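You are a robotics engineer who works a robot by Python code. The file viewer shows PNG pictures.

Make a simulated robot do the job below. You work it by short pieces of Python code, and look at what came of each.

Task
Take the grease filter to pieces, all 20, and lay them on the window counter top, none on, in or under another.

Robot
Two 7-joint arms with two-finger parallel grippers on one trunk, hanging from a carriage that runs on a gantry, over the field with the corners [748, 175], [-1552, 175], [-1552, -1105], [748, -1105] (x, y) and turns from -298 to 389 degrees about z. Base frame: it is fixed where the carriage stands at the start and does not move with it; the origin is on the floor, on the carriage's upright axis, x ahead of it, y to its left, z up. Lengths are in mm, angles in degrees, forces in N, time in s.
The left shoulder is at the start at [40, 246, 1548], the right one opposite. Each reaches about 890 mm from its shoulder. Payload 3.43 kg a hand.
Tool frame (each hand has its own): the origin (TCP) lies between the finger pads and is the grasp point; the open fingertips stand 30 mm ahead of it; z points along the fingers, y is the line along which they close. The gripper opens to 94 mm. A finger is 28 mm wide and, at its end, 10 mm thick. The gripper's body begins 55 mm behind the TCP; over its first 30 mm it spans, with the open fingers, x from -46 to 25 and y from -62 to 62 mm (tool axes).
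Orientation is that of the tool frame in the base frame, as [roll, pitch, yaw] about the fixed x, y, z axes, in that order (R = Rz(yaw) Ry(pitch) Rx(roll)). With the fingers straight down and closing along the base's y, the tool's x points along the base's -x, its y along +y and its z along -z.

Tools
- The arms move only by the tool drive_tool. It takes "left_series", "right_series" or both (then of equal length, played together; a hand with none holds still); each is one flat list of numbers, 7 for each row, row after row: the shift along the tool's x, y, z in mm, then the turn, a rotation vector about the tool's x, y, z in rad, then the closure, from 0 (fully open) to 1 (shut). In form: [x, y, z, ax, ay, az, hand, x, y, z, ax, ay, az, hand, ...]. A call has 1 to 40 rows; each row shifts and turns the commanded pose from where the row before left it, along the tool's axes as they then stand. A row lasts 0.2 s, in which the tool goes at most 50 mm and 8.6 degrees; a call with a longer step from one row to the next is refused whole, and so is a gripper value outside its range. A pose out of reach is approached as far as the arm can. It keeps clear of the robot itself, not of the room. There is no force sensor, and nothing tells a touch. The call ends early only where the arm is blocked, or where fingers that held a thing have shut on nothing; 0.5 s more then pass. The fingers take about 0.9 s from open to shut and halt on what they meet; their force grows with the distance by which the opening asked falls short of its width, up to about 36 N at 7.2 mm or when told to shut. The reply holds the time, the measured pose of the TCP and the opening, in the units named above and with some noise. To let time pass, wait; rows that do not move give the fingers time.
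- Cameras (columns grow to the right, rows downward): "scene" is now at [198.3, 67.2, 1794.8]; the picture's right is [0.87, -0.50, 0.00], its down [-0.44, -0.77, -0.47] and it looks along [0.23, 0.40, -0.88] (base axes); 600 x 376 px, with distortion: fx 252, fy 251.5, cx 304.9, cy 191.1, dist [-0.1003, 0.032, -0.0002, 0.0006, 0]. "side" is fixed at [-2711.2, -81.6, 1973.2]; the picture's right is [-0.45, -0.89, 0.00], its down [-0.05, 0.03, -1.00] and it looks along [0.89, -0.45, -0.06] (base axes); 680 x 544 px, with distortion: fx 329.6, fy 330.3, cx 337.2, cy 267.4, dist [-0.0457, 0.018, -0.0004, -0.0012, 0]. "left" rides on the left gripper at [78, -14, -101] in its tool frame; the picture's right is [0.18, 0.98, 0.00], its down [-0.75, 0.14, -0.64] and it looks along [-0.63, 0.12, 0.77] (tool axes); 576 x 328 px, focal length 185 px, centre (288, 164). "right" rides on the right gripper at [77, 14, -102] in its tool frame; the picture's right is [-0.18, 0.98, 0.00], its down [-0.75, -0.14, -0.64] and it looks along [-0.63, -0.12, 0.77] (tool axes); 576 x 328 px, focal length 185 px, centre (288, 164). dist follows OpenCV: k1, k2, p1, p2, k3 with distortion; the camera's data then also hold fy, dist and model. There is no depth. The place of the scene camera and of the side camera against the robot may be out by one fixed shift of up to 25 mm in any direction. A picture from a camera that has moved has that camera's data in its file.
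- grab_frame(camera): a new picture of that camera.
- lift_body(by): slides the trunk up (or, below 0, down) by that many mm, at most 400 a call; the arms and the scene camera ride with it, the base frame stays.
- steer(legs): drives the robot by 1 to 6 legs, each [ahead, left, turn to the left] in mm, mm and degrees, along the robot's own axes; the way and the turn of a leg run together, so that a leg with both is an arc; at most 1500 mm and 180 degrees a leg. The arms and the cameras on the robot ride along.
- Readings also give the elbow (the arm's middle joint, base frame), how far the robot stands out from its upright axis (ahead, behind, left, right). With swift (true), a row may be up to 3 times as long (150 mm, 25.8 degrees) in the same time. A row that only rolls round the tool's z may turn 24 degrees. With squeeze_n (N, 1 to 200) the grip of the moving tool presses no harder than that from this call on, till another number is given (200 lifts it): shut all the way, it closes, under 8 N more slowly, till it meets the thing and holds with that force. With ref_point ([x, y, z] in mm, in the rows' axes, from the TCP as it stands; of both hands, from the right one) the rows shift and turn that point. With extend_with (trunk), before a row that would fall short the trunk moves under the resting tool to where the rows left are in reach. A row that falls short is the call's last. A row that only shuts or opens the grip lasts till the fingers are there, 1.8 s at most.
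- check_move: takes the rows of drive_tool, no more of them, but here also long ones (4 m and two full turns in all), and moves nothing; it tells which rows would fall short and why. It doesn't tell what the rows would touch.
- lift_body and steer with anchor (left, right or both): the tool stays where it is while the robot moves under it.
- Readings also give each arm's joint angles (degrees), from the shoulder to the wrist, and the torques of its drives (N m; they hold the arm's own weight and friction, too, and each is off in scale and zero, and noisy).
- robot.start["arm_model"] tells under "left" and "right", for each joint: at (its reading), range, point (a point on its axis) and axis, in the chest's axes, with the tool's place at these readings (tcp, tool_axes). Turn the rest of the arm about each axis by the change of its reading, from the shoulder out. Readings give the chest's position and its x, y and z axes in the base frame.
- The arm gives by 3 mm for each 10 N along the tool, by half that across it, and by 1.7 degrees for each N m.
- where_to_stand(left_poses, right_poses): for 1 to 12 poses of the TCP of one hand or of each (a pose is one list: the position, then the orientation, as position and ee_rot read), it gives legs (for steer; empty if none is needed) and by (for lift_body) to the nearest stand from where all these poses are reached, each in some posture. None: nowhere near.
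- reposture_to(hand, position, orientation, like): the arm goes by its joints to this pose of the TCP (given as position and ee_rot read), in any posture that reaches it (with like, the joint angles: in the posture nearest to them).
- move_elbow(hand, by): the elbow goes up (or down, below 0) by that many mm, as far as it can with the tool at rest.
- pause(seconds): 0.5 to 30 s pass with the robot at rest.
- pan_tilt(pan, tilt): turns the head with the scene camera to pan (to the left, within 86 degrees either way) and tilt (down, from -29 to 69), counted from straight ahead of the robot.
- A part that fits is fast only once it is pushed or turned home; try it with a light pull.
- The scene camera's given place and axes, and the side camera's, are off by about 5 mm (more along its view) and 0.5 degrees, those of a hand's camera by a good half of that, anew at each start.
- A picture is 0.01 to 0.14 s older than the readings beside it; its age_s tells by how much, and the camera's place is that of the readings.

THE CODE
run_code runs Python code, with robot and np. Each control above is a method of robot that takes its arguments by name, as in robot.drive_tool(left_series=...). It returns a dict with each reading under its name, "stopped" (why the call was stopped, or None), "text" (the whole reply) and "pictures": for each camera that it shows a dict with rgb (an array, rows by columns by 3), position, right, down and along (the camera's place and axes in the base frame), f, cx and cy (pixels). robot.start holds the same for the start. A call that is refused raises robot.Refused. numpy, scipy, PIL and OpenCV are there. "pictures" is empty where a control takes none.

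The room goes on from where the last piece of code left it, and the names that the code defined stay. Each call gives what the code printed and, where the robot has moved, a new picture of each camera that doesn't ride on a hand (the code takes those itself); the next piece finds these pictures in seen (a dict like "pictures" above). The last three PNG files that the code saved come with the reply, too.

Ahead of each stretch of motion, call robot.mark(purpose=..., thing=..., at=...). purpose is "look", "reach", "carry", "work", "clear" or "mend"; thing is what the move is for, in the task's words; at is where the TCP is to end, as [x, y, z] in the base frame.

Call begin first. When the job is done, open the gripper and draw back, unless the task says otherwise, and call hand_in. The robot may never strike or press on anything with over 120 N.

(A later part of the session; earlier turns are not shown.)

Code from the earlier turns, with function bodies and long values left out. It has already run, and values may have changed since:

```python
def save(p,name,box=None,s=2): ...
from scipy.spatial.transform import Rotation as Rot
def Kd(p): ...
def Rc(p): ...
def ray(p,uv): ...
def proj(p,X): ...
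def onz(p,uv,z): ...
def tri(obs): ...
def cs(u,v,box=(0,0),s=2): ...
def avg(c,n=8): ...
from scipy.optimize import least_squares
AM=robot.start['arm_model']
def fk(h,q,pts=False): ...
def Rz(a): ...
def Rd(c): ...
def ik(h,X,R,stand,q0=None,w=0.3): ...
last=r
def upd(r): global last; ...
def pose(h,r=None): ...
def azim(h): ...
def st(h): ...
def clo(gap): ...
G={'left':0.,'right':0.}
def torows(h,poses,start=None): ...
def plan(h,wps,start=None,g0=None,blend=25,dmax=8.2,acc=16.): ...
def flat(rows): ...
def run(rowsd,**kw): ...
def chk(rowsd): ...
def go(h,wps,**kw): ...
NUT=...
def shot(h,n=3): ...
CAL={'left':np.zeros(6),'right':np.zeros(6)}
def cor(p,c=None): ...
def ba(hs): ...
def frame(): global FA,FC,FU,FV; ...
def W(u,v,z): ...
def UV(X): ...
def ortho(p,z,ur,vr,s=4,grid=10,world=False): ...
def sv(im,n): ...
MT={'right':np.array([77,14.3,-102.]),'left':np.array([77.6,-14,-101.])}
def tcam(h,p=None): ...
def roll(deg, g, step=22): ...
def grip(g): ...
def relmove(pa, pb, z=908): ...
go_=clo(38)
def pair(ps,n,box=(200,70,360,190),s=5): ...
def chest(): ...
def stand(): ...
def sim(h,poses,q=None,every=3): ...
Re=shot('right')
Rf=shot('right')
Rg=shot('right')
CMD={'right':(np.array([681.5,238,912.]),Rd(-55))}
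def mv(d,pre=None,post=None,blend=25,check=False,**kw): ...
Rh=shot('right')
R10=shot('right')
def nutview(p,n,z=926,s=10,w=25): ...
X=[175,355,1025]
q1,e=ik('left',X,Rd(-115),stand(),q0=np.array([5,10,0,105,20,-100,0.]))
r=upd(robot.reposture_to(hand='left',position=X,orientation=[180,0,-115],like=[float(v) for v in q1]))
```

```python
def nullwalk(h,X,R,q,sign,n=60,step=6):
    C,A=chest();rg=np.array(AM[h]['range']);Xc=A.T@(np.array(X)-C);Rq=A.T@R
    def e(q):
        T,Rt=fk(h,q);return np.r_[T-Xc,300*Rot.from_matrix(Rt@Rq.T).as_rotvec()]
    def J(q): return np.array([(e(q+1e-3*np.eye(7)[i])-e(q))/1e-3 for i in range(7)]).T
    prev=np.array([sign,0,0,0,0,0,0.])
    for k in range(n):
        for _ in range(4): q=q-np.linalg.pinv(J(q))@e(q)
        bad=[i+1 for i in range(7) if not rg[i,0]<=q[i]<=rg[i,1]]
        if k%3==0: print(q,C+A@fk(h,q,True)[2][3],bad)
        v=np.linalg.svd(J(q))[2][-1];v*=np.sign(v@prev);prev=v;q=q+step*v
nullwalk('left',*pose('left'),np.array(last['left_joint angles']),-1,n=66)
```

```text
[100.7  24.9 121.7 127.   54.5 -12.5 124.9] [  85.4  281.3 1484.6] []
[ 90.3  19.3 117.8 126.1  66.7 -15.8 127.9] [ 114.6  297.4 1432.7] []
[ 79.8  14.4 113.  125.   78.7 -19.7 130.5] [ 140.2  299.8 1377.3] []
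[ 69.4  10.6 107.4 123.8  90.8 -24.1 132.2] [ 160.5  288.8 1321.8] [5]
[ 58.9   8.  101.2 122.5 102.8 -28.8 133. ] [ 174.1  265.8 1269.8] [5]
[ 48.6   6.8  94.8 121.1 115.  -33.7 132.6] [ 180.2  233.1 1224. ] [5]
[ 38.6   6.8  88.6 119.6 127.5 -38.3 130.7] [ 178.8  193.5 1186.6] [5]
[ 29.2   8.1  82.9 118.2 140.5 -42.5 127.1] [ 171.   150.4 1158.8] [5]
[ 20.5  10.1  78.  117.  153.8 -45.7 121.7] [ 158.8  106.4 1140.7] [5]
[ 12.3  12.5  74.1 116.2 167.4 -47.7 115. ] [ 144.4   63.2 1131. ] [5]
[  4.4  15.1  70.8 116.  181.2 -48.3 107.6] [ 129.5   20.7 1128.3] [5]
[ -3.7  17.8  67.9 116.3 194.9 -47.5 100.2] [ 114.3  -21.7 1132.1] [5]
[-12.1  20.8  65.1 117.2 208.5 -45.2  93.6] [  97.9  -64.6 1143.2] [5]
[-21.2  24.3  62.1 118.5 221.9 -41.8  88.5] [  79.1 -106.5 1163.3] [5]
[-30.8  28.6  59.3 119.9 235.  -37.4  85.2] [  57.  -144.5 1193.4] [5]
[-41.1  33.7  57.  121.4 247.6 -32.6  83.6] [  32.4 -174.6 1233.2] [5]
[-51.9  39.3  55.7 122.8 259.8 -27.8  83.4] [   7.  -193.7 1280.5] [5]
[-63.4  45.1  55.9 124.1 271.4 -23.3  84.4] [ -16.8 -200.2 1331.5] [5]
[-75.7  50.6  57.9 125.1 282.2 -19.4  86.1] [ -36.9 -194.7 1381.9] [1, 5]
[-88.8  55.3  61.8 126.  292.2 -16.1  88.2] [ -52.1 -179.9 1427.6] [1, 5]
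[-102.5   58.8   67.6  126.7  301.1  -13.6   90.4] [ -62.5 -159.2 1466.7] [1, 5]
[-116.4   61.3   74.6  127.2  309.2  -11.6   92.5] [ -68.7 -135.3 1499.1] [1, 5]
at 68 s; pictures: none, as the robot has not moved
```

```python
from scipy.optimize import minimize
C,A=chest();q0=np.array(last['left_joint angles']);rg=np.array(AM['left']['range'])
X=[215,370,1010];q1,e=ik('left',X,Rd(-170),stand(),q0=np.array([5,10,0,105,40,-100,0.]),w=.05);print(q1,e)
def trace(qs,n=8):
    out=[]
    for a,b_ in zip(qs[:-1],qs[1:]):
        for s_ in np.linspace(0,1,n,endpoint=False): out.append(a+(b_-a)*s_)
    out.append(qs[-1]);F=[fk('left',q,True) for q in out]
    return np.array([C+A@f[0] for f in F]),np.array([A@f[1] for f in F]),np.array([C+A@f[2][3] for f in F])
def cost(qm):
    T,R,E=trace([q0,qm,q1],6)
    cam=T+R@MT['left']
    rot=sum(np.linalg.norm(Rot.from_matrix(a.T@b_).as_rotvec()) for a,b_ in zip(R[:-1],R[1:]))
    return np.linalg.norm(np.diff(T,axis=0),axis=1).sum()+100*rot+5*np.maximum(0,1005-T[:,2]).sum()+5*np.maximum(0,1030-cam[:,2]).sum()+3*np.maximum(0,T[:,1]-450).sum()+.5*(np.linalg.norm(qm-q0)+np.linalg.norm(qm-q1))
bd=[(a+8,b_-8) for a,b_ in rg];bd[1]=(0,100)
s=minimize(cost,(q0+q1)/2,bounds=bd,method='L-BFGS-B',options={'maxiter':40,'eps':1e-3});qm=s.x;print(qm,s.fun)
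T,R,E=trace([q0,qm,q1],6)
for t_,r_,e_ in zip(T,R,E): print(t_,np.round(r_[:,2],2).tolist(),e_)
```

```text
[   1.3    7.3   -3.3  108.2   21.5 -110.4  -95.8] 0.0003151253939119579
[  36.1    0.   107.8  116.8   76.  -107.    -1.1] 1712.0562620766634
[ -30.7   82.5 1050.3] [0.0, -0.0, -1.0] [  86.4  281.9 1484.2]
[ -82.5   77.6 1048.2] [-0.23, 0.04, -0.97] [ 107.8  294.3 1429.7]
[-120.4   82.  1051.4] [-0.4, 0.13, -0.91] [ 129.7  294.9 1372. ]
[-141.8   93.  1054.4] [-0.5, 0.25, -0.83] [ 152.   282.9 1314. ]
[-145.9  105.7 1053.9] [-0.53, 0.39, -0.75] [ 174.5  258.6 1258.5]
[-134.6  114.5 1049.3] [-0.5, 0.53, -0.68] [ 197.2  222.6 1208.6]
[-111.3  114.7 1042.4] [-0.42, 0.66, -0.62] [ 220.   176.4 1166.7]
[-144.3  180.6 1095.6] [-0.3, 0.71, -0.64] [ 210.9  155.5 1154.3]
[-134.6  258.6 1130.8] [-0.16, 0.69, -0.71] [ 205.1  133.9 1143.4]
[ -84.6  332.5 1138.7] [-0.03, 0.58, -0.81] [ 202.2  110.7 1133.3]
[  -1.6  385.1 1116.9] [0.04, 0.41, -0.91] [ 201.9   85.  1124.1]
[ 102.9  400.9 1070.3] [0.06, 0.21, -0.98] [ 203.3   56.  1116.2]
[ 215.  370. 1010.] [-0.0, 0.0, -1.0] [ 205.4   23.2 1110.4]
at 68 s; pictures: none, as the robot has not moved
```

```python
X=np.array([250,370,1000.]);q1,e=ik('left',X,Rd(-150),stand(),q0=np.array([5,10,0,105,40,-100,0.]),w=.05);print(q1,e)
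N=10;T0=C+A@fk('left',q0)[0]
def res(x):
    Q=np.vstack([q0,x.reshape(-1,7),q1]);F=[fk('left',q) for q in Q]
    T=np.array([C+A@f[0] for f in F]);R=[f[1] for f in F]
    line=T0+(X-T0)*np.linspace(0,1,N+2)[:,None]
    return np.r_[np.diff(Q,axis=0).ravel(),np.diff(T,axis=0).ravel()*1.0,(T-line).ravel()*.3,np.concatenate([np.degrees(Rot.from_matrix(a.T@b_).as_rotvec()) for a,b_ in zip(R[:-1],R[1:])])*1.5]
lo=rg[:,0]+8;hi=rg[:,1]-8;lo[1]=-3;hi[4]=65
x0=np.clip(np.linspace(q0,q1,N+2)[1:-1],lo+.1,hi-.1)
s=least_squares(res,x0.ravel(),bounds=(np.tile(lo,N),np.tile(hi,N)),max_nfev=25)
Q=np.vstack([q0,s.x.reshape(-1,7),q1])
from scipy.interpolate import CubicSpline
for q in Q: T,R,pts=fk('left',q,True);print(q,C+A@T,np.round((A@R)[:,2],2).tolist(),C+A@pts[3])
n=30;tt=np.linspace(0,1,n+1)[1:];tt=.5*tt+.5*(3*tt**2-2*tt**3)
pl=[(C+A@fk('left',q)[0],A@fk('left',q)[1],clo(60)*t_) for q,t_ in zip(CubicSpline(np.linspace(0,1,N+2),Q)(tt),tt)]
pl=[(a,Rot.from_matrix(b_).as_matrix(),g) for a,b_,g in pl];pl[-1]=(X,Rd(-150),clo(60))
rowsL=torows('left',pl);print(np.degrees(np.linalg.norm(np.array(rowsL)[:,3:6],axis=1)))
print(chk({'left':rowsL})['text'])
print(chk({'left':torows('left',pl+[(np.array([420,370,950.]),Rd(-150),0)])})['text'])
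```

```text
[   1.4    7.    -8.8  107.2   22.6 -108.8  -71.6] 0.00029431952536927415
[100.6  24.7 122.  127.2  54.4 -12.7 125. ] [ -30.7   82.5 1050.3] [0.0, -0.0, -1.0] [  86.4  281.9 1484.2]
[ 88.3  12.3 124.5 128.8  58.7 -35.1 101.4] [ -32.5  115.5 1031.6] [-0.21, 0.12, -0.97] [ 155.1  310.5 1418.7]
[ 75.4   2.8 124.6 126.4  62.6 -58.2  78.1] [ -35.7  149.4 1012. ] [-0.33, 0.32, -0.89] [ 210.6  306.4 1343.9]
[ 61.2  -3.  121.1 118.4  64.9 -80.2  55.1] [-43.  183.9 990.6] [-0.32, 0.56, -0.77] [ 242.7  273.7 1268. ]
[ 46.1  -3.  112.6 103.4  65.  -98.8  32.5] [-54.9 220.3 966.2] [-0.14, 0.76, -0.64] [ 239.7  220.5 1201.7]
[  12.6   -3.    60.5   97.2   65.  -107.    35.7] [-34.5 254.7 962.8] [0.19, 0.43, -0.88] [ 238.1   72.8 1117.6]
[   1.9   -3.    40.2  104.8   63.3 -107.    19.9] [ 23.  273.3 972.5] [0.18, 0.29, -0.94] [ 243.9   19.  1107.5]
[  -2.8   -3.    28.6  109.6   56.2 -107.     2.1] [ 76.6 291.1 980.9] [0.19, 0.21, -0.96] [ 248.6   -5.3 1105.9]
[  -4.8   -1.9   19.   111.8   47.7 -107.   -16.1] [124.7 310.  987.1] [0.18, 0.15, -0.97] [ 246.5  -15.1 1105.7]
[  -4.9    0.7    9.7  111.9   39.3 -107.   -34.4] [168.6 329.7 991.7] [0.15, 0.09, -0.98] [ 236.4  -14.1 1105.8]
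[  -3.1    3.8    0.5  110.5   30.8 -107.   -52.8] [210.  350.  995.4] [0.08, 0.05, -1.0] [ 223.2   -2.7 1106.7]
[   1.4    7.    -8.8  107.2   22.6 -108.8  -71.6] [ 250.  370. 1000.] [-0.0, 0.0, -1.0] [ 209.9   23.5 1109.9]
[ 7.2  8.6  9.9 11.1 12.1 12.9 13.7 14.6 15.4 15.9 16.3 19.4 25.7 25.6 18.6 16.6 16.5 16.5 16.1 15.6 15.2 14.7 14.1 13.4 12.6 11.7 10.7  9.7  8.5  7.3]
left hand would fall short: row 20, 21, 22, 23, 24, 25, 26, 27, 28, 29, 30 (row 20: the arm would meet the robot's body; short by 6.0 mm and 4.0 degrees; another posture of the arm reaches the last pose; with extend_with the robot looks for a place from which the rows are in reach)
left hand would fall short: row 20, 21, 22, 23, 24, 25, 26, 27, 28, 29, 30, 31 (row 20: the arm would meet the robot's body; short by 6.0 mm and 4.0 degrees; another posture of the arm reaches the last pose; with extend_with the robot looks for a place from which the rows are in reach)
at 68 s; pictures: scene, side
```

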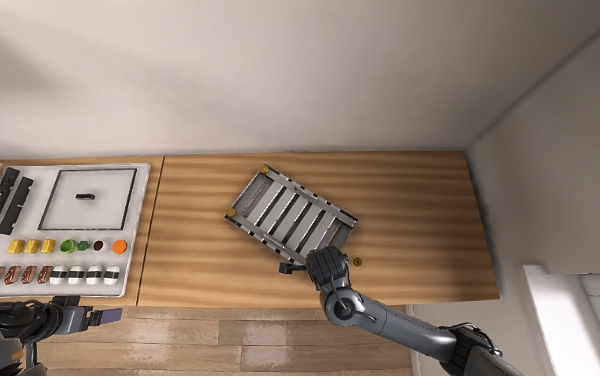

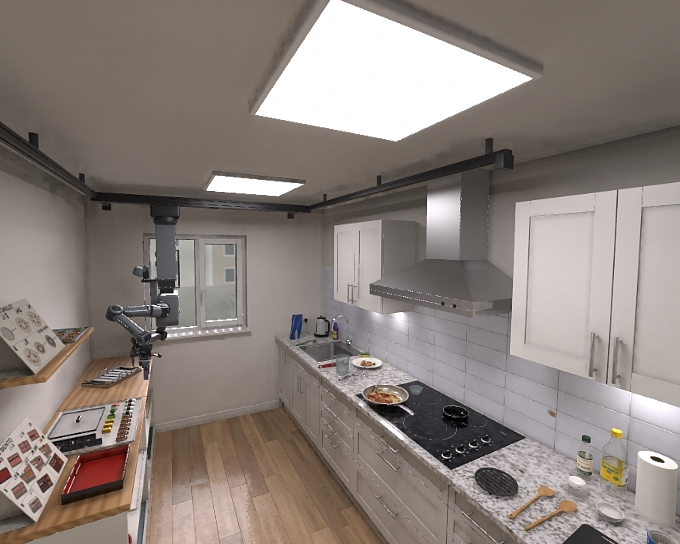

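```python
sd=stand();sd2=(sd[0],sd[1],sd[2],sd[3]+60)
for h,X,c in [('left',[355,524,945],-90),('left',[355,524,945],170),('left',[20,480,912],-90),('right',[970,470,912],-90),('left',[440,357,915],-123),('right',[625,490,912],-123),('right',[490,435,915],-123)]:
    print(h,X,*ik(h,X,Rd(c),sd2,q0=np.array([10,10,0,80,0,-90,0.])))
robot.mark(purpose='reach',thing='grease filter thumb nut',at=[255,372,946])
upd(robot.lift_body(by=60,anchor='right'));st('right');st('left')
X=[215,365,1015];q1,e=ik('left',X,Rd(-150),stand(),q0=np.array([5,10,0,105,20,-100,0.]));print(q1,e)
try:
    r=upd(robot.reposture_to(hand='left',position=X,orientation=[180,0,-150],like=[float(v) for v in q1]));print(r['text'])
    L4=shot('left');print(tcam('left',L4));save(L4,'b.png')
    sv(np.hstack([nutview(L4,'SW'),nutview(L4,'NW')]),'a.png')
except robot.Refused as ex: print(ex)
```

```text
left [355, 524, 945] [ 40.4   2.6 -21.1  36.4 -45.6 -68.2  59.6] 0.0031821470831024192
left [355, 524, 945] [ 40.4   2.6 -21.1  36.4 -45.6 -68.2 -40.4] 0.003182043461457446
left [20, 480, 912] [ 31.6  21.1  12.1  34.3 -29.8 -67.5   7.5] 0.002421546771685082
right [970, 470, 912] [ 32.8  19.5  11.2  33.5 -26.8 -67.8   3.6] 0.0028963779205481927
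left [440, 357, 915] [ 12.    1.9 -25.8  73.5 -46.9 -80.6  39.7] 0.006327270767761122
right [625, 490, 912] [ 37.7   1.8 -27.5  36.6 -43.8 -63.9  93.9] 0.003912020556580876
right [490, 435, 915] [ 35.8  -6.9 -39.7  39.6 -45.5 -65.3 111.3] 0.006785794288751904
right t 69.9 pos [529.9, 191.4, 971.4] rot [179.9, 0.0, -170.1] gap 44.1 
   q [-4.0, 13.0, -58.7, 106.4, 46.6, -94.4, 91.8] tq [5.34, -5.7, 0.43, 9.68, -0.16, 0.13, 0.27] elb [785.4, -35.2, 1170.4] chest [487.6, -62.4, 1507.1]
left t 69.9 pos [-32.2, 82.1, 1112.0] rot [180.0, 0.0, -91.2] gap 93.8 
   q [100.7, 24.7, 121.9, 127.3, 54.5, -12.7, 124.9] tq [11.2, -1.65, -6.37, 1.91, 0.15, -0.27, -0.18] elb [83.1, 282.7, 1544.6] chest [487.6, -62.4, 1507.1]
[  -0.5    5.6   -4.6  101.3   28.5 -101.7  -82.1] 0.007389123610376327
t: 76.9
left_position: [214.3, 364.7, 1016.0]
left_ee_rot: [180.0, 0.1, -149.8]
left_finger_gap: 93.8
left_joint angles: [-0.9, 4.6, -2.7, 101.5, 24.5, -101.3, -80.0]
left_joint torques: [9.74, 2.12, 1.58, 9.23, 0.01, -0.3, -0.16]
left_elbow: [217.9, 9.4, 1168.1]
right_position: [529.8, 191.5, 971.9]
right_ee_rot: [179.9, 0.0, -170.1]
right_finger_gap: 44.1
right_joint angles: [-4.1, 13.0, -58.6, 106.3, 46.6, -94.3, 91.6]
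right_joint torques: [4.45, -5.97, 0.5, 9.22, -0.24, 0.23, 0.25]
right_elbow: [788.3, -35.5, 1169.8]
trunk travel left (down, up): [-741.0, 40.0]
robot x, y, heading: [494.0, -66.2, 88.8]
stands out: [482.0, 94.0, 368.0, 365.0]
chest position: [489.6, -62.3, 1508.4]
chest axes: [[0.0217, 0.9998, 0.0], [-0.9998, 0.0217, 0.0001], [0.0001, 0.0, 1.0]]
head pan, tilt: [0.0, 68.8]
[ 215.2  363.  1015.2]
at 77 s; pictures: scene, side, b.png, a.png
```

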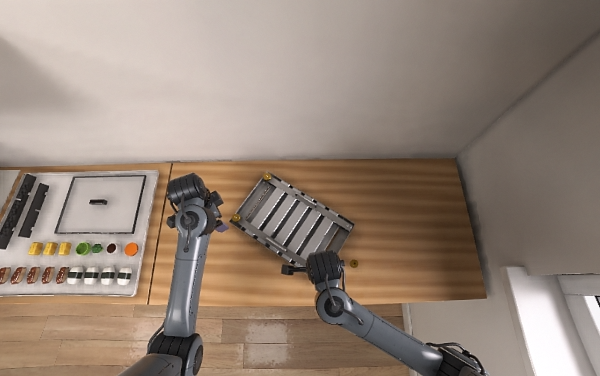

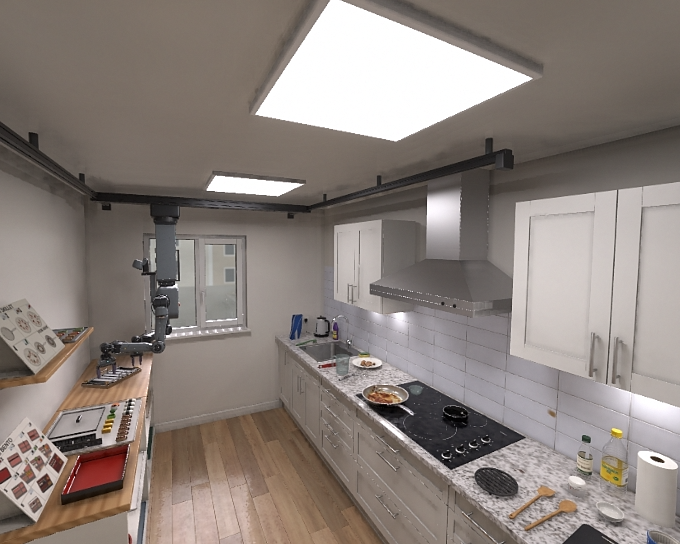

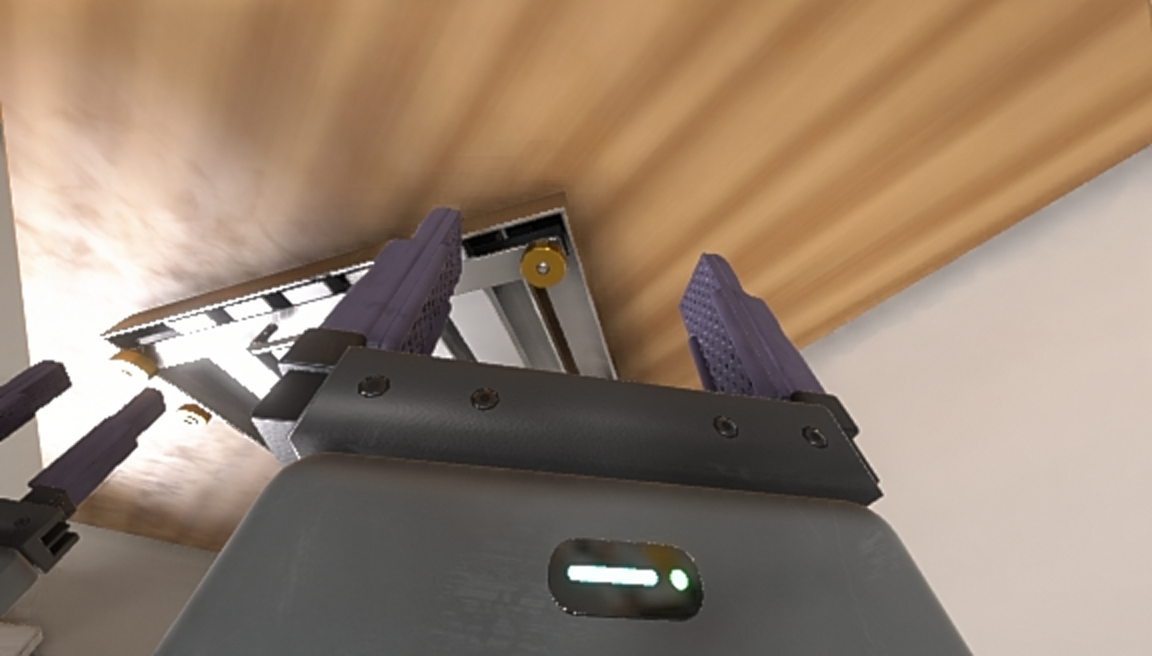

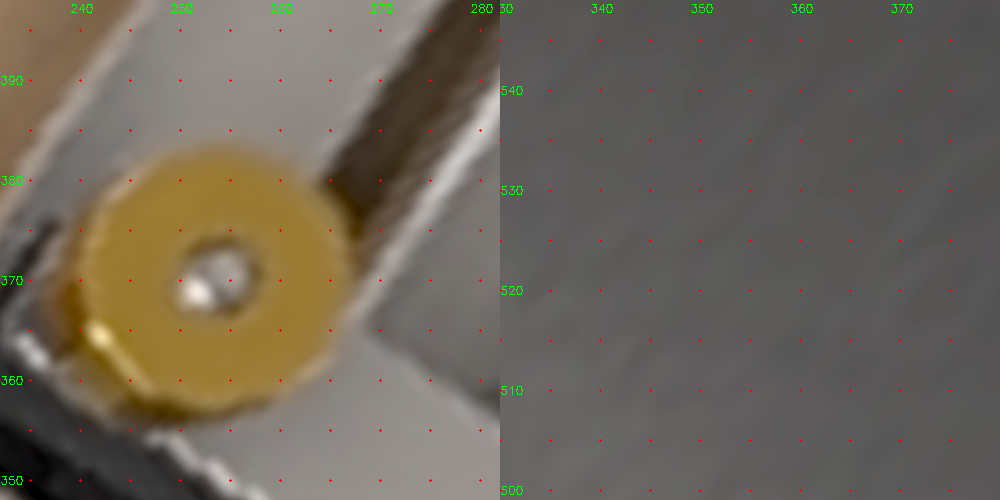

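```python
CMD['left']=(np.array([215,365,1015.]),Rd(-150))
mv({'left':[([255,372,972],135,clo(42),30)],'right':[([531.4,190,945],120,clo(40),15)]});st('left');st('right')
L5=shot('left');R11=shot('right');print(tcam('left',L5),tcam('right',R11))
sv(np.hstack([nutview(L5,'SW'),nutview(R11,'SE')]),'a.png');save(L5,'b.png')
```

```text
["left joints allow a turn about the tool's z of: [100.0, -360.0]", "right joints allow a turn about the tool's z of: [50.0, -360.0]"]
left t 79.9 pos [255.3, 372.9, 973.4] rot [-179.9, 0.3, 135.1] gap 41.0 
   q [-0.5, -0.8, 2.2, 94.4, -9.1, -94.1, -126.9] tq [9.72, 0.48, 0.6, 9.59, 0.11, -0.41, -0.15] elb [246.4, 10.9, 1168.8] chest [490.2, -61.8, 1508.3]
right t 79.9 pos [529.8, 190.2, 945.9] rot [179.8, 0.1, 120.0] gap 41.3 
   q [-4.3, 6.8, -58.5, 97.8, 71.3, -89.8, 136.2] tq [4.54, -7.04, 0.05, 9.15, -0.21, 0.23, 0.22] elb [749.6, -41.4, 1168.4] chest [490.2, -61.8, 1508.3]
[254.8 370.9 973.3] [531.  193.6 945.9]
at 80 s; pictures: scene, side, a.png, b.png
```

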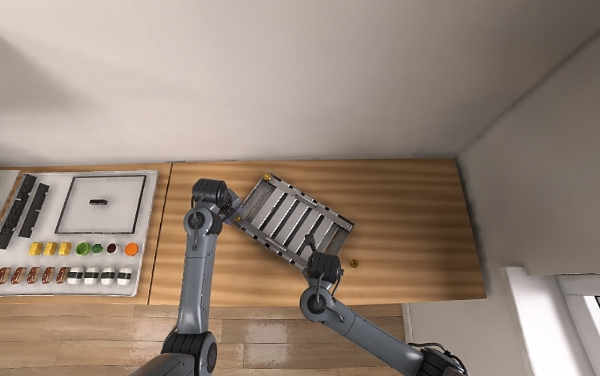

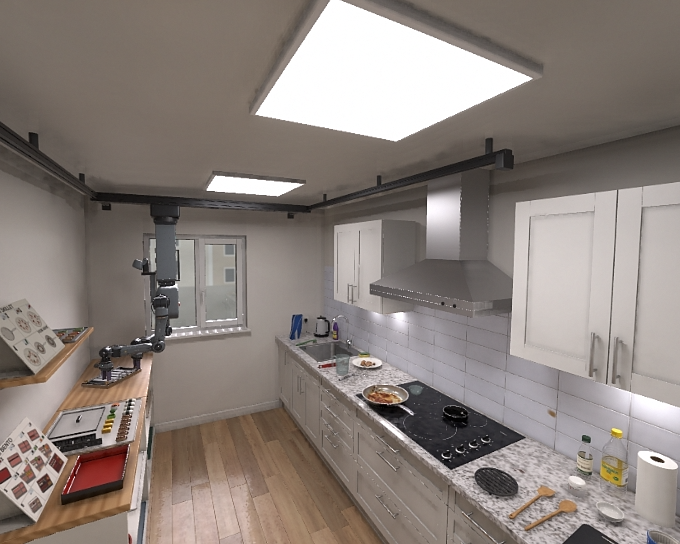

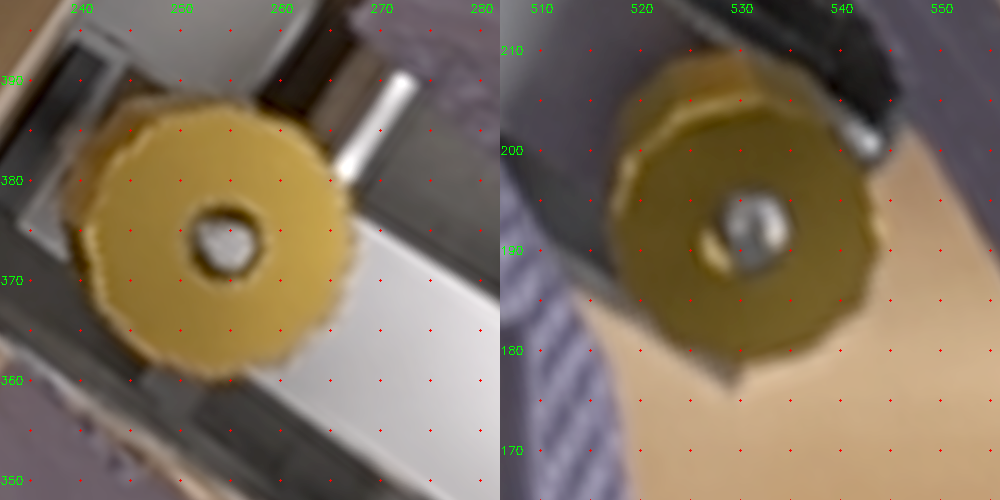

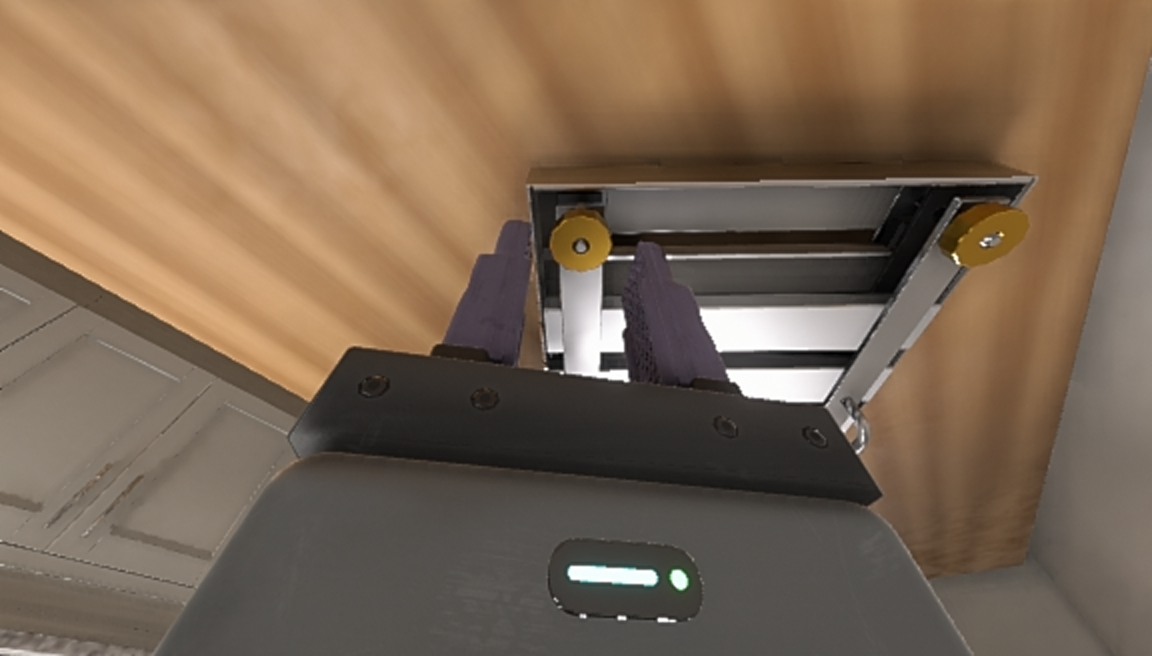

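```python
CAL['left']=np.array([-3.5,-.6,0,0,0,0])
def nutc(p,X,z):
    im=ortho({**p},z,(X[0]-24,X[0]+24),(X[1]-24,X[1]+24),5,grid=10000,world=True)
    return im
print('NW',onz(cor(L5),cs(990,239),926),'wall',[onz(cor(L5),cs(*uv),880) for uv in [(1150,60),(1088,300),(1028,562)]],[onz(cor(L4),cs(*uv),880) for uv in [(1150,146),(802,347)]])
mv({'left':[([256,372.2,946],122,clo(40),14)],'right':[([531.2,189,945.8],117,clo(40),10)]});st('left');st('right')
L6=shot('left');R12=shot('right');print(tcam('left',L6),tcam('right',R12))
NUT['SW']=np.array([256,372,926.])
sv(np.hstack([nutview(L6,'SW'),nutview(R12,'SE')]),'a.png');pair([L6,R12],'b.png')
print(chk({h:roll(385,1)+roll(-385,.6) for h in G})['text'])
```

```text
NW [354.5 519.5 926. ] wall [array([341.5, 606. , 880. ]), array([493.4, 605.7, 880. ]), array([1074.8,  613.8,  880. ])] [array([-18.5, 607.6, 880. ]), array([196.7, 605.3, 880. ])]
["left joints allow a turn about the tool's z of: [130.0, -210.0]", "right joints allow a turn about the tool's z of: [40.0, -360.0]"]
left t 80.9 pos [254.0, 372.6, 946.5] rot [-180.0, 0.0, 122.1] gap 41.0 
   q [-0.1, 0.0, 2.7, 89.9, -15.3, -89.7, -134.2] tq [9.99, 0.67, 0.77, 9.6, 0.02, -0.42, -0.15] elb [242.7, 16.1, 1167.0] chest [490.2, -61.8, 1508.3]
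right t 80.9 pos [528.6, 189.6, 946.6] rot [179.9, 0.2, 116.9] gap 41.3 
   q [-3.9, 6.8, -59.0, 97.7, 73.1, -90.1, 138.1] tq [4.79, -6.69, -0.06, 8.71, -0.23, 0.22, 0.22] elb [747.5, -34.6, 1167.0] chest [490.2, -61.8, 1508.3]
[254.7 371.9 946.9] [530.9 192.3 946.3]
every row is in reach
at 81 s; pictures: scene, side, a.png, b.png
```

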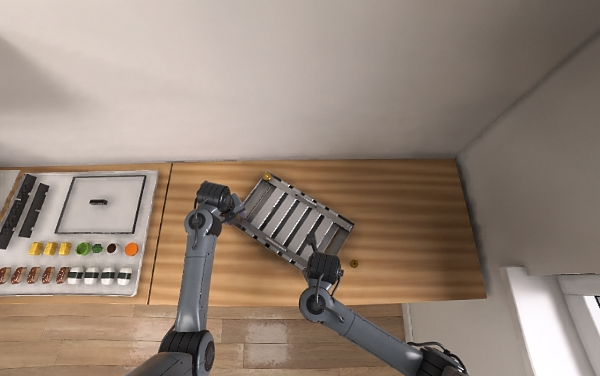

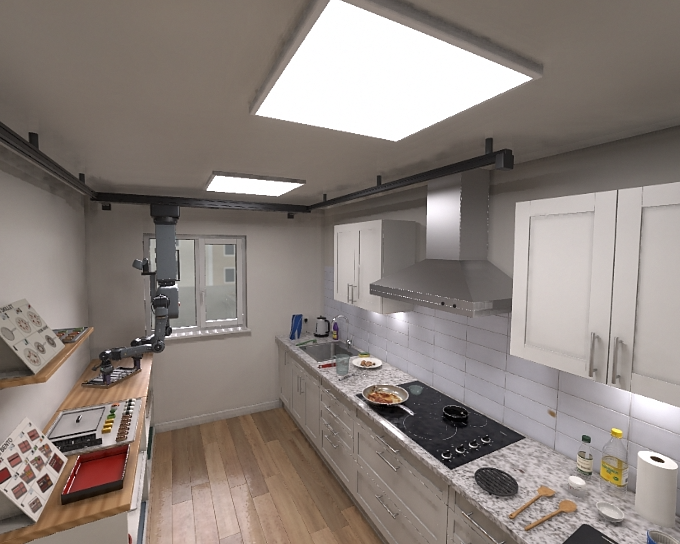

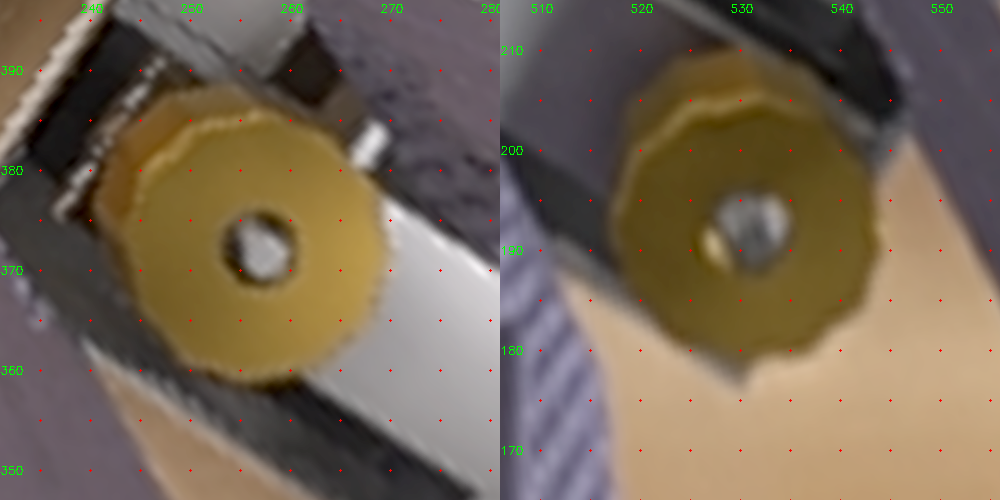

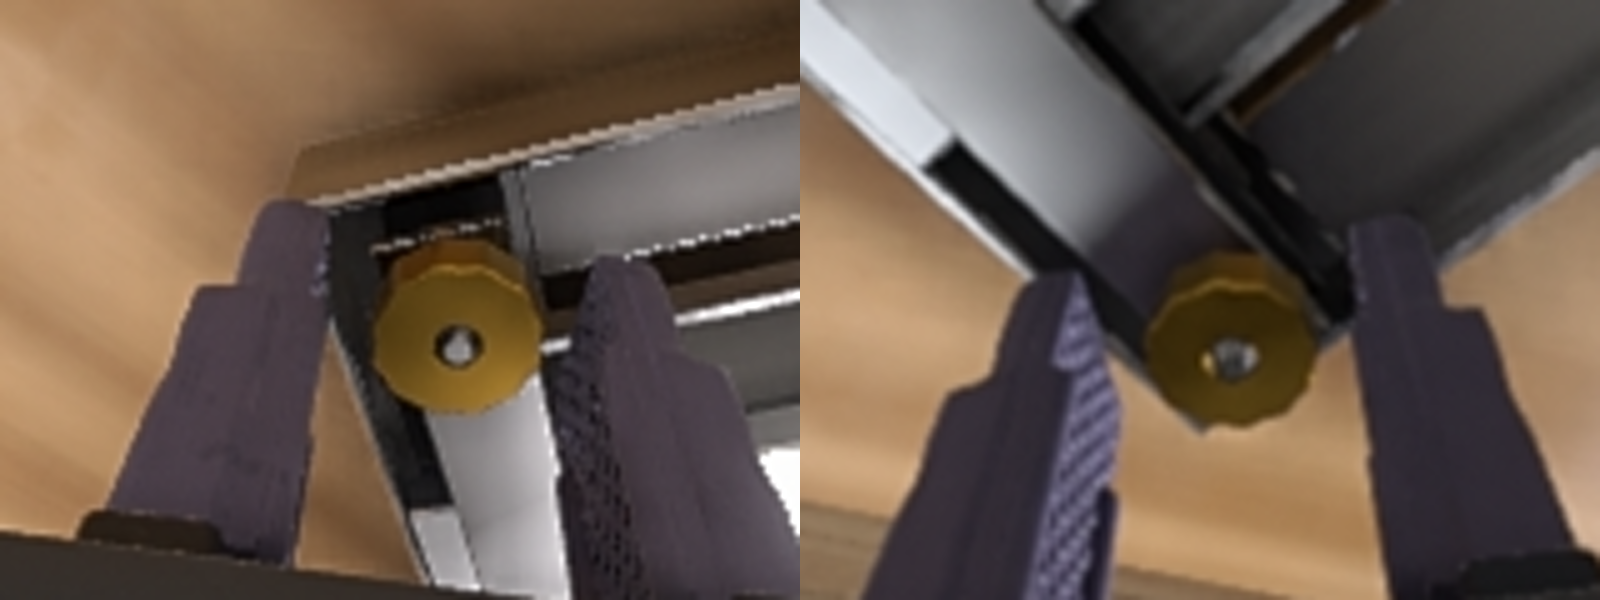

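```python
def turn(d,**kw):
    # d: hand -> rows (only grips, rolls and shifts along the tool); keeps CMD up to date
    r=run(d,**kw)
    for h,rows in d.items():
        p,R=CMD[h]
        for w in rows: p=p+R@np.array(w[:3]);R=R@Rot.from_rotvec(w[3:6]).as_matrix()
        CMD[h]=(p,R)
    return r
robot.mark(purpose='work',thing='grease filter thumb nuts',at=[531,190,947])
turn({h:grip(1)+roll(385,1) for h in G},squeeze_n=30);st('left');st('right')
L7=shot('left');R13=shot('right');print(tcam('left',L7),tcam('right',R13))
sv(np.hstack([nutview(L7,'SW',927),nutview(R13,'SE',927)]),'a.png');pair([L7,R13],'b.png')
```

```text
["left joints allow a turn about the tool's z of: [360.0, -10.0]", "right joints allow a turn about the tool's z of: [360.0, -50.0]"]
left t 86.2 pos [254.1, 372.3, 947.7] rot [180.0, -0.2, 147.2] gap 26.1 
   q [10.3, -7.9, -3.7, 78.2, 82.1, -82.8, 161.5] tq [11.51, -1.57, -1.27, 6.72, 0.0, -0.61, -0.12] elb [292.9, 72.1, 1182.0] chest [489.9, -61.7, 1508.3]
right t 86.2 pos [530.0, 190.4, 948.6] rot [179.8, 0.0, 142.4] gap 26.2 
   q [-7.7, 4.2, -30.1, 99.0, -69.4, -90.4, -133.9] tq [4.73, -8.3, -1.07, 8.76, -0.24, 0.69, 0.15] elb [743.3, -46.5, 1167.6] chest [489.9, -61.7, 1508.3]
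[255.5 373.6 946.6] [530.7 191.2 948. ]
at 86 s; pictures: scene, side, a.png, b.png
```

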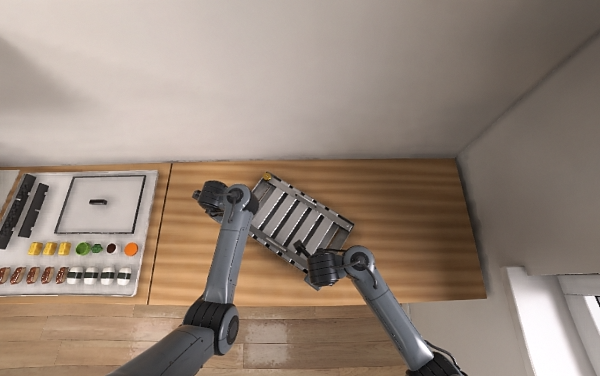

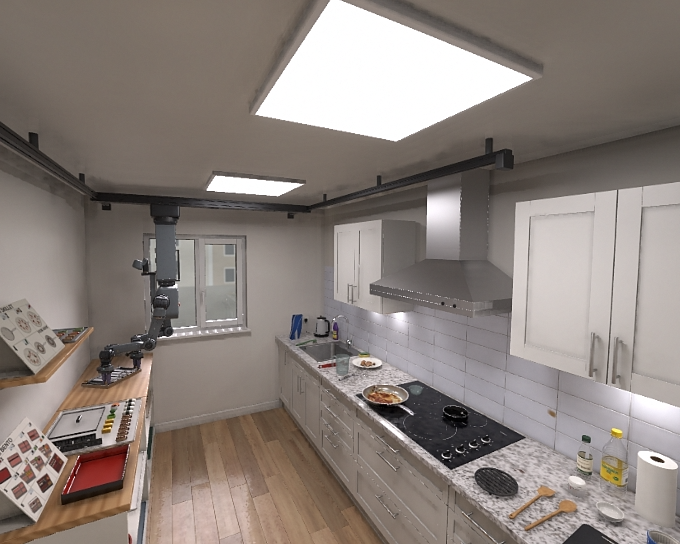

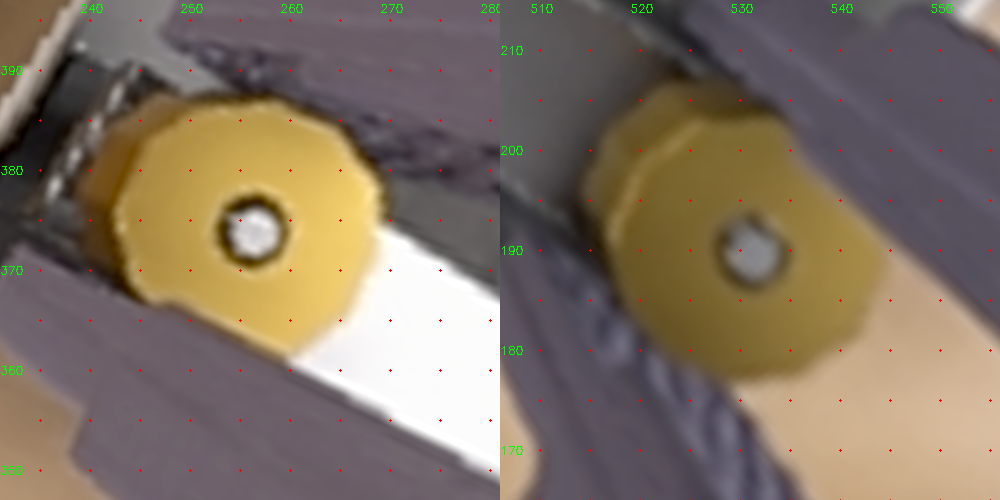

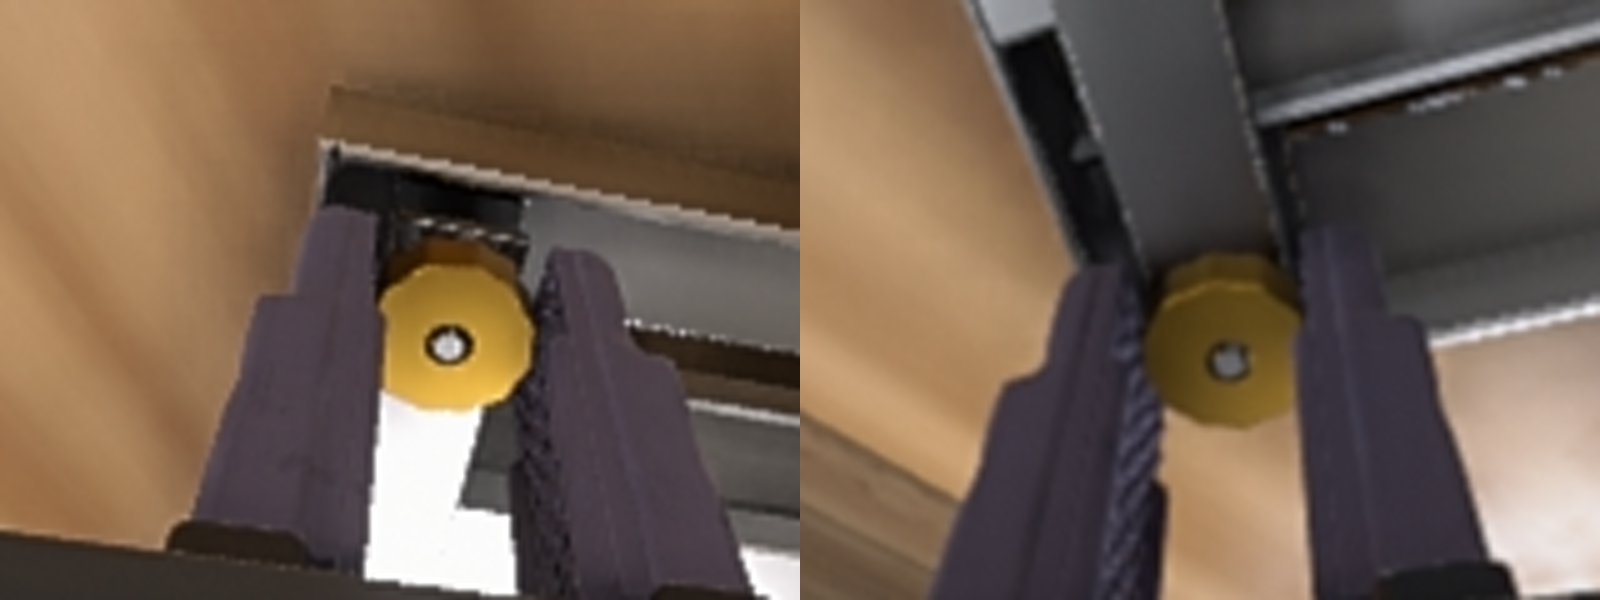

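```python
for k in range(3):
    turn({'left':grip(go_)+roll(-399 if k==0 else -385,go_,23.5),'right':grip(go_)+roll(-385,go_,23.5)},squeeze_n=18)
    print(tcam('left'),tcam('right'))
    turn({h:grip(1)+roll(385,1) for h in G});st('left');st('right')
La=shot('left');Ra=shot('right');print(tcam('left',La),tcam('right',Ra))
turn({h:[[0,0,-2,0,0,0,1],[0,0,-3,0,0,0,1]] for h in G});st('left');st('right')
Lb=shot('left');Rb=shot('right');print(relmove(La,Lb),relmove(Ra,Rb))
pair([La,Lb],'a.png');pair([Ra,Rb],'b.png')
```

```text
["left joints allow a turn about the tool's z of: [90.0, -340.0]", "right joints allow a turn about the tool's z of: [40.0, -360.0]"]
[255.3 372.9 946.4] [530.1 191.  947.4]
["left joints allow a turn about the tool's z of: [360.0, -20.0]", "right joints allow a turn about the tool's z of: [360.0, -50.0]"]
left t 96.1 pos [256.5, 371.8, 947.1] rot [179.9, 0.1, 133.5] gap 26.2 
   q [9.2, -6.4, -5.7, 79.1, 79.2, -84.5, 152.3] tq [12.07, -0.81, 0.05, 7.23, 0.1, -0.07, -0.09] elb [287.2, 67.3, 1178.9] chest [489.1, -61.6, 1506.9]
right t 96.1 pos [530.0, 190.9, 949.1] rot [179.7, 0.0, 142.2] gap 26.4 
   q [-7.6, 4.2, -30.3, 98.9, -69.7, -90.5, -133.2] tq [3.7, -5.69, -1.97, 7.41, -0.25, 0.82, 0.21] elb [743.6, -45.6, 1168.0] chest [489.1, -61.6, 1506.9]
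["left joints allow a turn about the tool's z of: [90.0, -330.0]", "right joints allow a turn about the tool's z of: [40.0, -360.0]"]
[255.2 371.8 945.4] [531.4 191.7 946.9]
["left joints allow a turn about the tool's z of: [360.0, -30.0]", "right joints allow a turn about the tool's z of: [360.0, -50.0]"]
left t 106.1 pos [255.9, 371.6, 945.5] rot [-179.8, 0.0, 133.0] gap 26.0 
   q [8.9, -5.8, -6.5, 79.3, 77.6, -85.1, 154.1] tq [12.61, -1.9, -0.56, 8.25, 0.12, -0.48, -0.08] elb [280.3, 64.9, 1179.3] chest [488.9, -61.9, 1507.1]
right t 106.1 pos [530.1, 190.2, 949.7] rot [179.9, 0.0, 142.4] gap 25.7 
   q [-7.6, 3.9, -29.9, 98.8, -70.4, -90.5, -133.1] tq [4.61, -5.19, 0.03, 6.72, -0.14, 0.18, 0.15] elb [745.5, -45.5, 1168.6] chest [488.9, -61.9, 1507.1]
["left joints allow a turn about the tool's z of: [90.0, -330.0]", "right joints allow a turn about the tool's z of: [40.0, -360.0]"]
[255.3 370.8 946. ] [529.9 191.3 947.2]
["left joints allow a turn about the tool's z of: [360.0, -20.0]", "right joints allow a turn about the tool's z of: [360.0, -50.0]"]
left t 116.2 pos [255.0, 372.2, 946.9] rot [179.9, 0.1, 133.4] gap 25.5 
   q [9.0, -6.0, -6.1, 79.4, 77.7, -85.1, 153.9] tq [11.23, -0.8, -0.87, 7.21, 0.07, -0.47, -0.12] elb [284.4, 65.6, 1178.9] chest [488.8, -61.8, 1506.8]
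right t 116.2 pos [529.7, 190.2, 948.9] rot [-180.0, 0.1, 142.1] gap 25.3 
   q [-7.9, 3.5, -29.3, 98.8, -70.7, -90.9, -133.2] tq [4.62, -6.0, -0.32, 8.03, -0.06, 0.36, 0.22] elb [741.6, -47.1, 1164.1] chest [488.8, -61.8, 1506.8]
[254.5 372.1 946.5] [530.9 191.6 948.6]
["left joints allow a turn about the tool's z of: [360.0, -20.0]", "right joints allow a turn about the tool's z of: [360.0, -50.0]"]
left t 117.1 pos [256.1, 372.1, 952.2] rot [179.7, 0.2, 133.0] gap 25.5 
   q [8.2, -3.5, -9.0, 80.9, 75.9, -88.1, 157.8] tq [11.87, -0.29, 0.22, 8.68, 0.13, -0.07, -0.17] elb [271.2, 63.2, 1178.3] chest [489.1, -61.9, 1507.2]
right t 117.1 pos [529.9, 190.1, 952.7] rot [-180.0, 0.1, 142.0] gap 25.3 
   q [-8.6, 2.6, -28.3, 99.3, -71.1, -91.9, -133.7] tq [5.19, -6.49, -1.26, 9.04, -0.15, 0.39, 0.27] elb [735.4, -48.7, 1167.8] chest [489.1, -61.9, 1507.2]
hand moved [-0.9, -0.3, 5.6] filter moved [0.19, -0.27, 0.94] 55
hand moved [-1.5, -0.2, 4.0] filter moved [-1.76, -0.22, 0.41] 117
[-1.1 -0.   4.7] [0.3 0.  3.6]
at 117 s; pictures: scene, side, a.png, b.png
```

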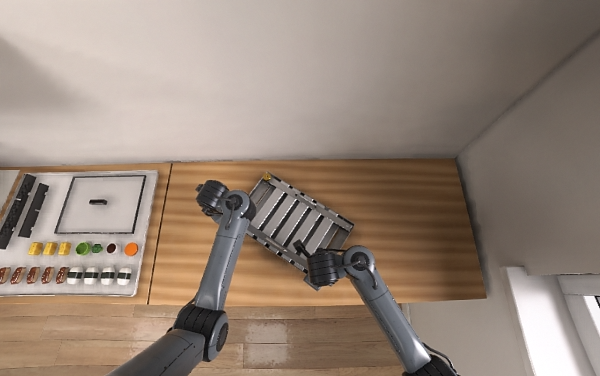

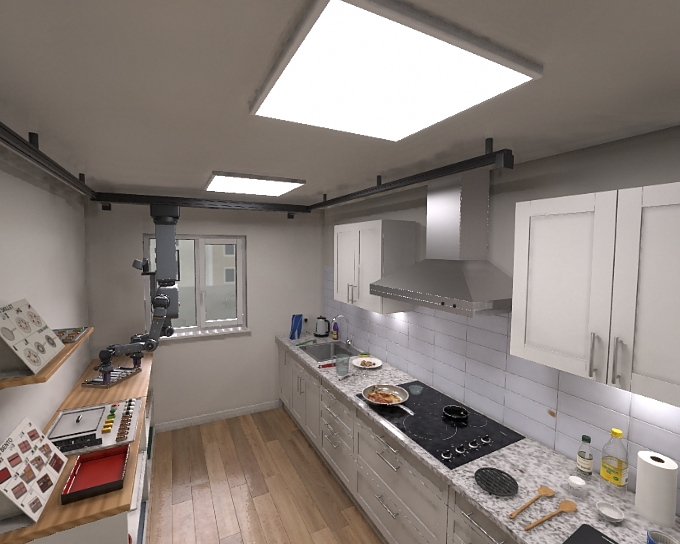

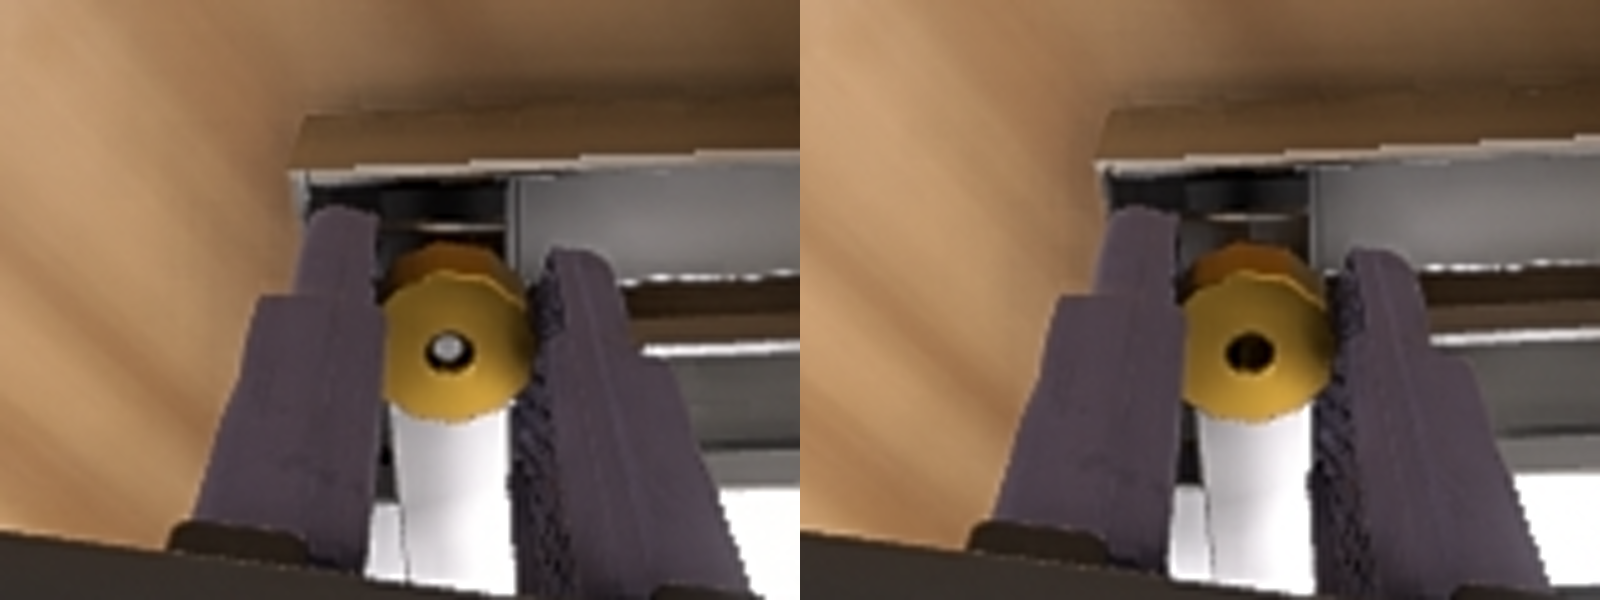

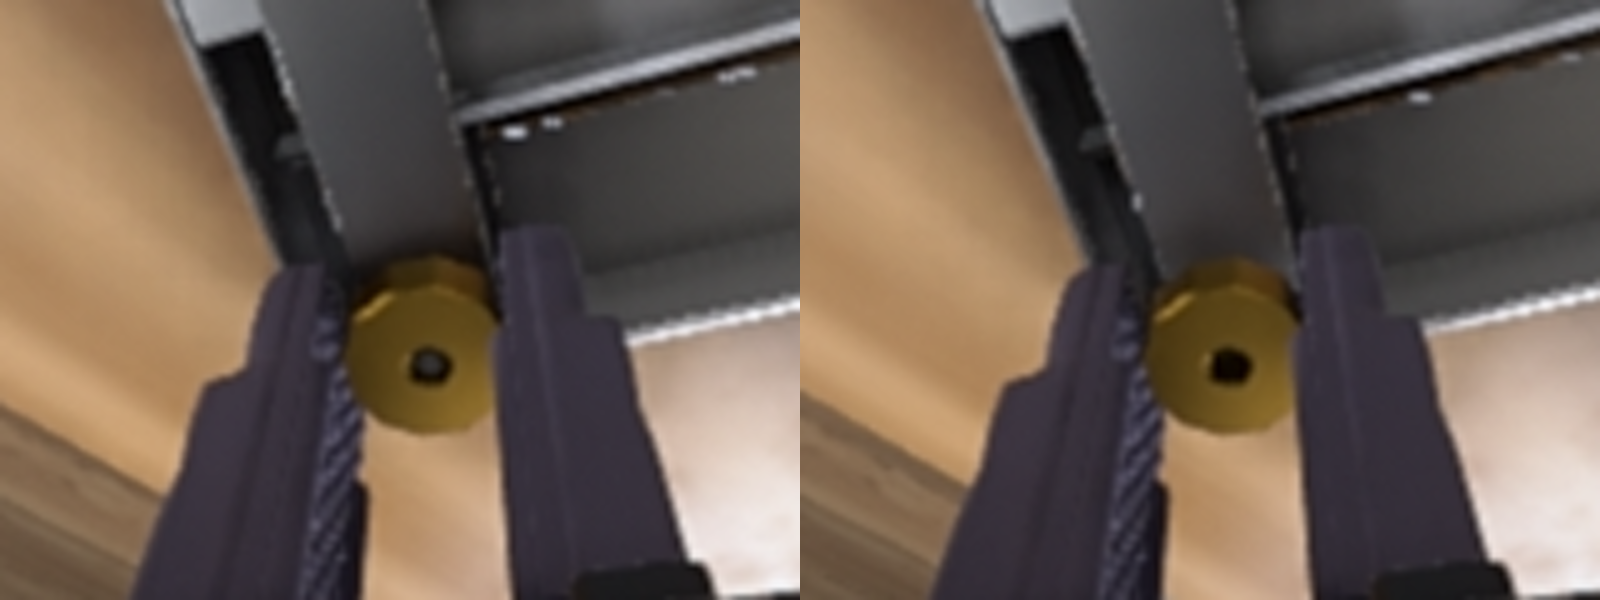

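```python
robot.mark(purpose='carry',thing='grease filter thumb nuts',at=[615,150,912])
pl_,pr_=CMD['left'][0],CMD['right'][0];print(pl_,pr_)
mv({'left':[([*pl_[:2],976],None,1,12),([210,455,968],65,1,30),([210,455,911],45,1,18)],
    'right':[([*pr_[:2],976],None,1,12),([615,150,968],75,1,30),([615,150,911.2],55,1,18)]},blend=10);st('left');st('right')
La=shot('left');Ra=shot('right');print(tcam('left',La),tcam('right',Ra));pair([La,Ra],'a.png');save(La,'b.png');save(Ra,'c.png')
```

```text
[256.  372.2 951. ] [531.2 189.  950.8]
["left joints allow a turn about the tool's z of: [360.0, -190.0]", "right joints allow a turn about the tool's z of: [220.0, -200.0]"]
left t 120.4 pos [210.7, 454.7, 910.2] rot [-180.0, 0.0, 45.0] gap 25.5 
   q [17.7, -2.8, 6.4, 62.6, 24.9, -79.0, 106.5] tq [15.85, 1.6, -0.23, 8.84, 0.03, -0.32, -0.11] elb [260.3, 113.8, 1199.4] chest [488.9, -62.0, 1507.7]
right t 120.4 pos [611.6, 151.1, 911.6] rot [-180.0, 0.1, 54.9] gap 25.3 
   q [-19.0, 19.3, -30.9, 107.1, -33.1, -79.2, -78.1] tq [1.81, -1.36, 0.76, 9.75, -0.25, 0.29, 0.19] elb [830.5, -109.3, 1192.6] chest [488.9, -62.0, 1507.7]
[211.6 455.4 910.5] [612.9 152.8 913. ]
at 120 s; pictures: scene, side, a.png, b.png, c.png
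```

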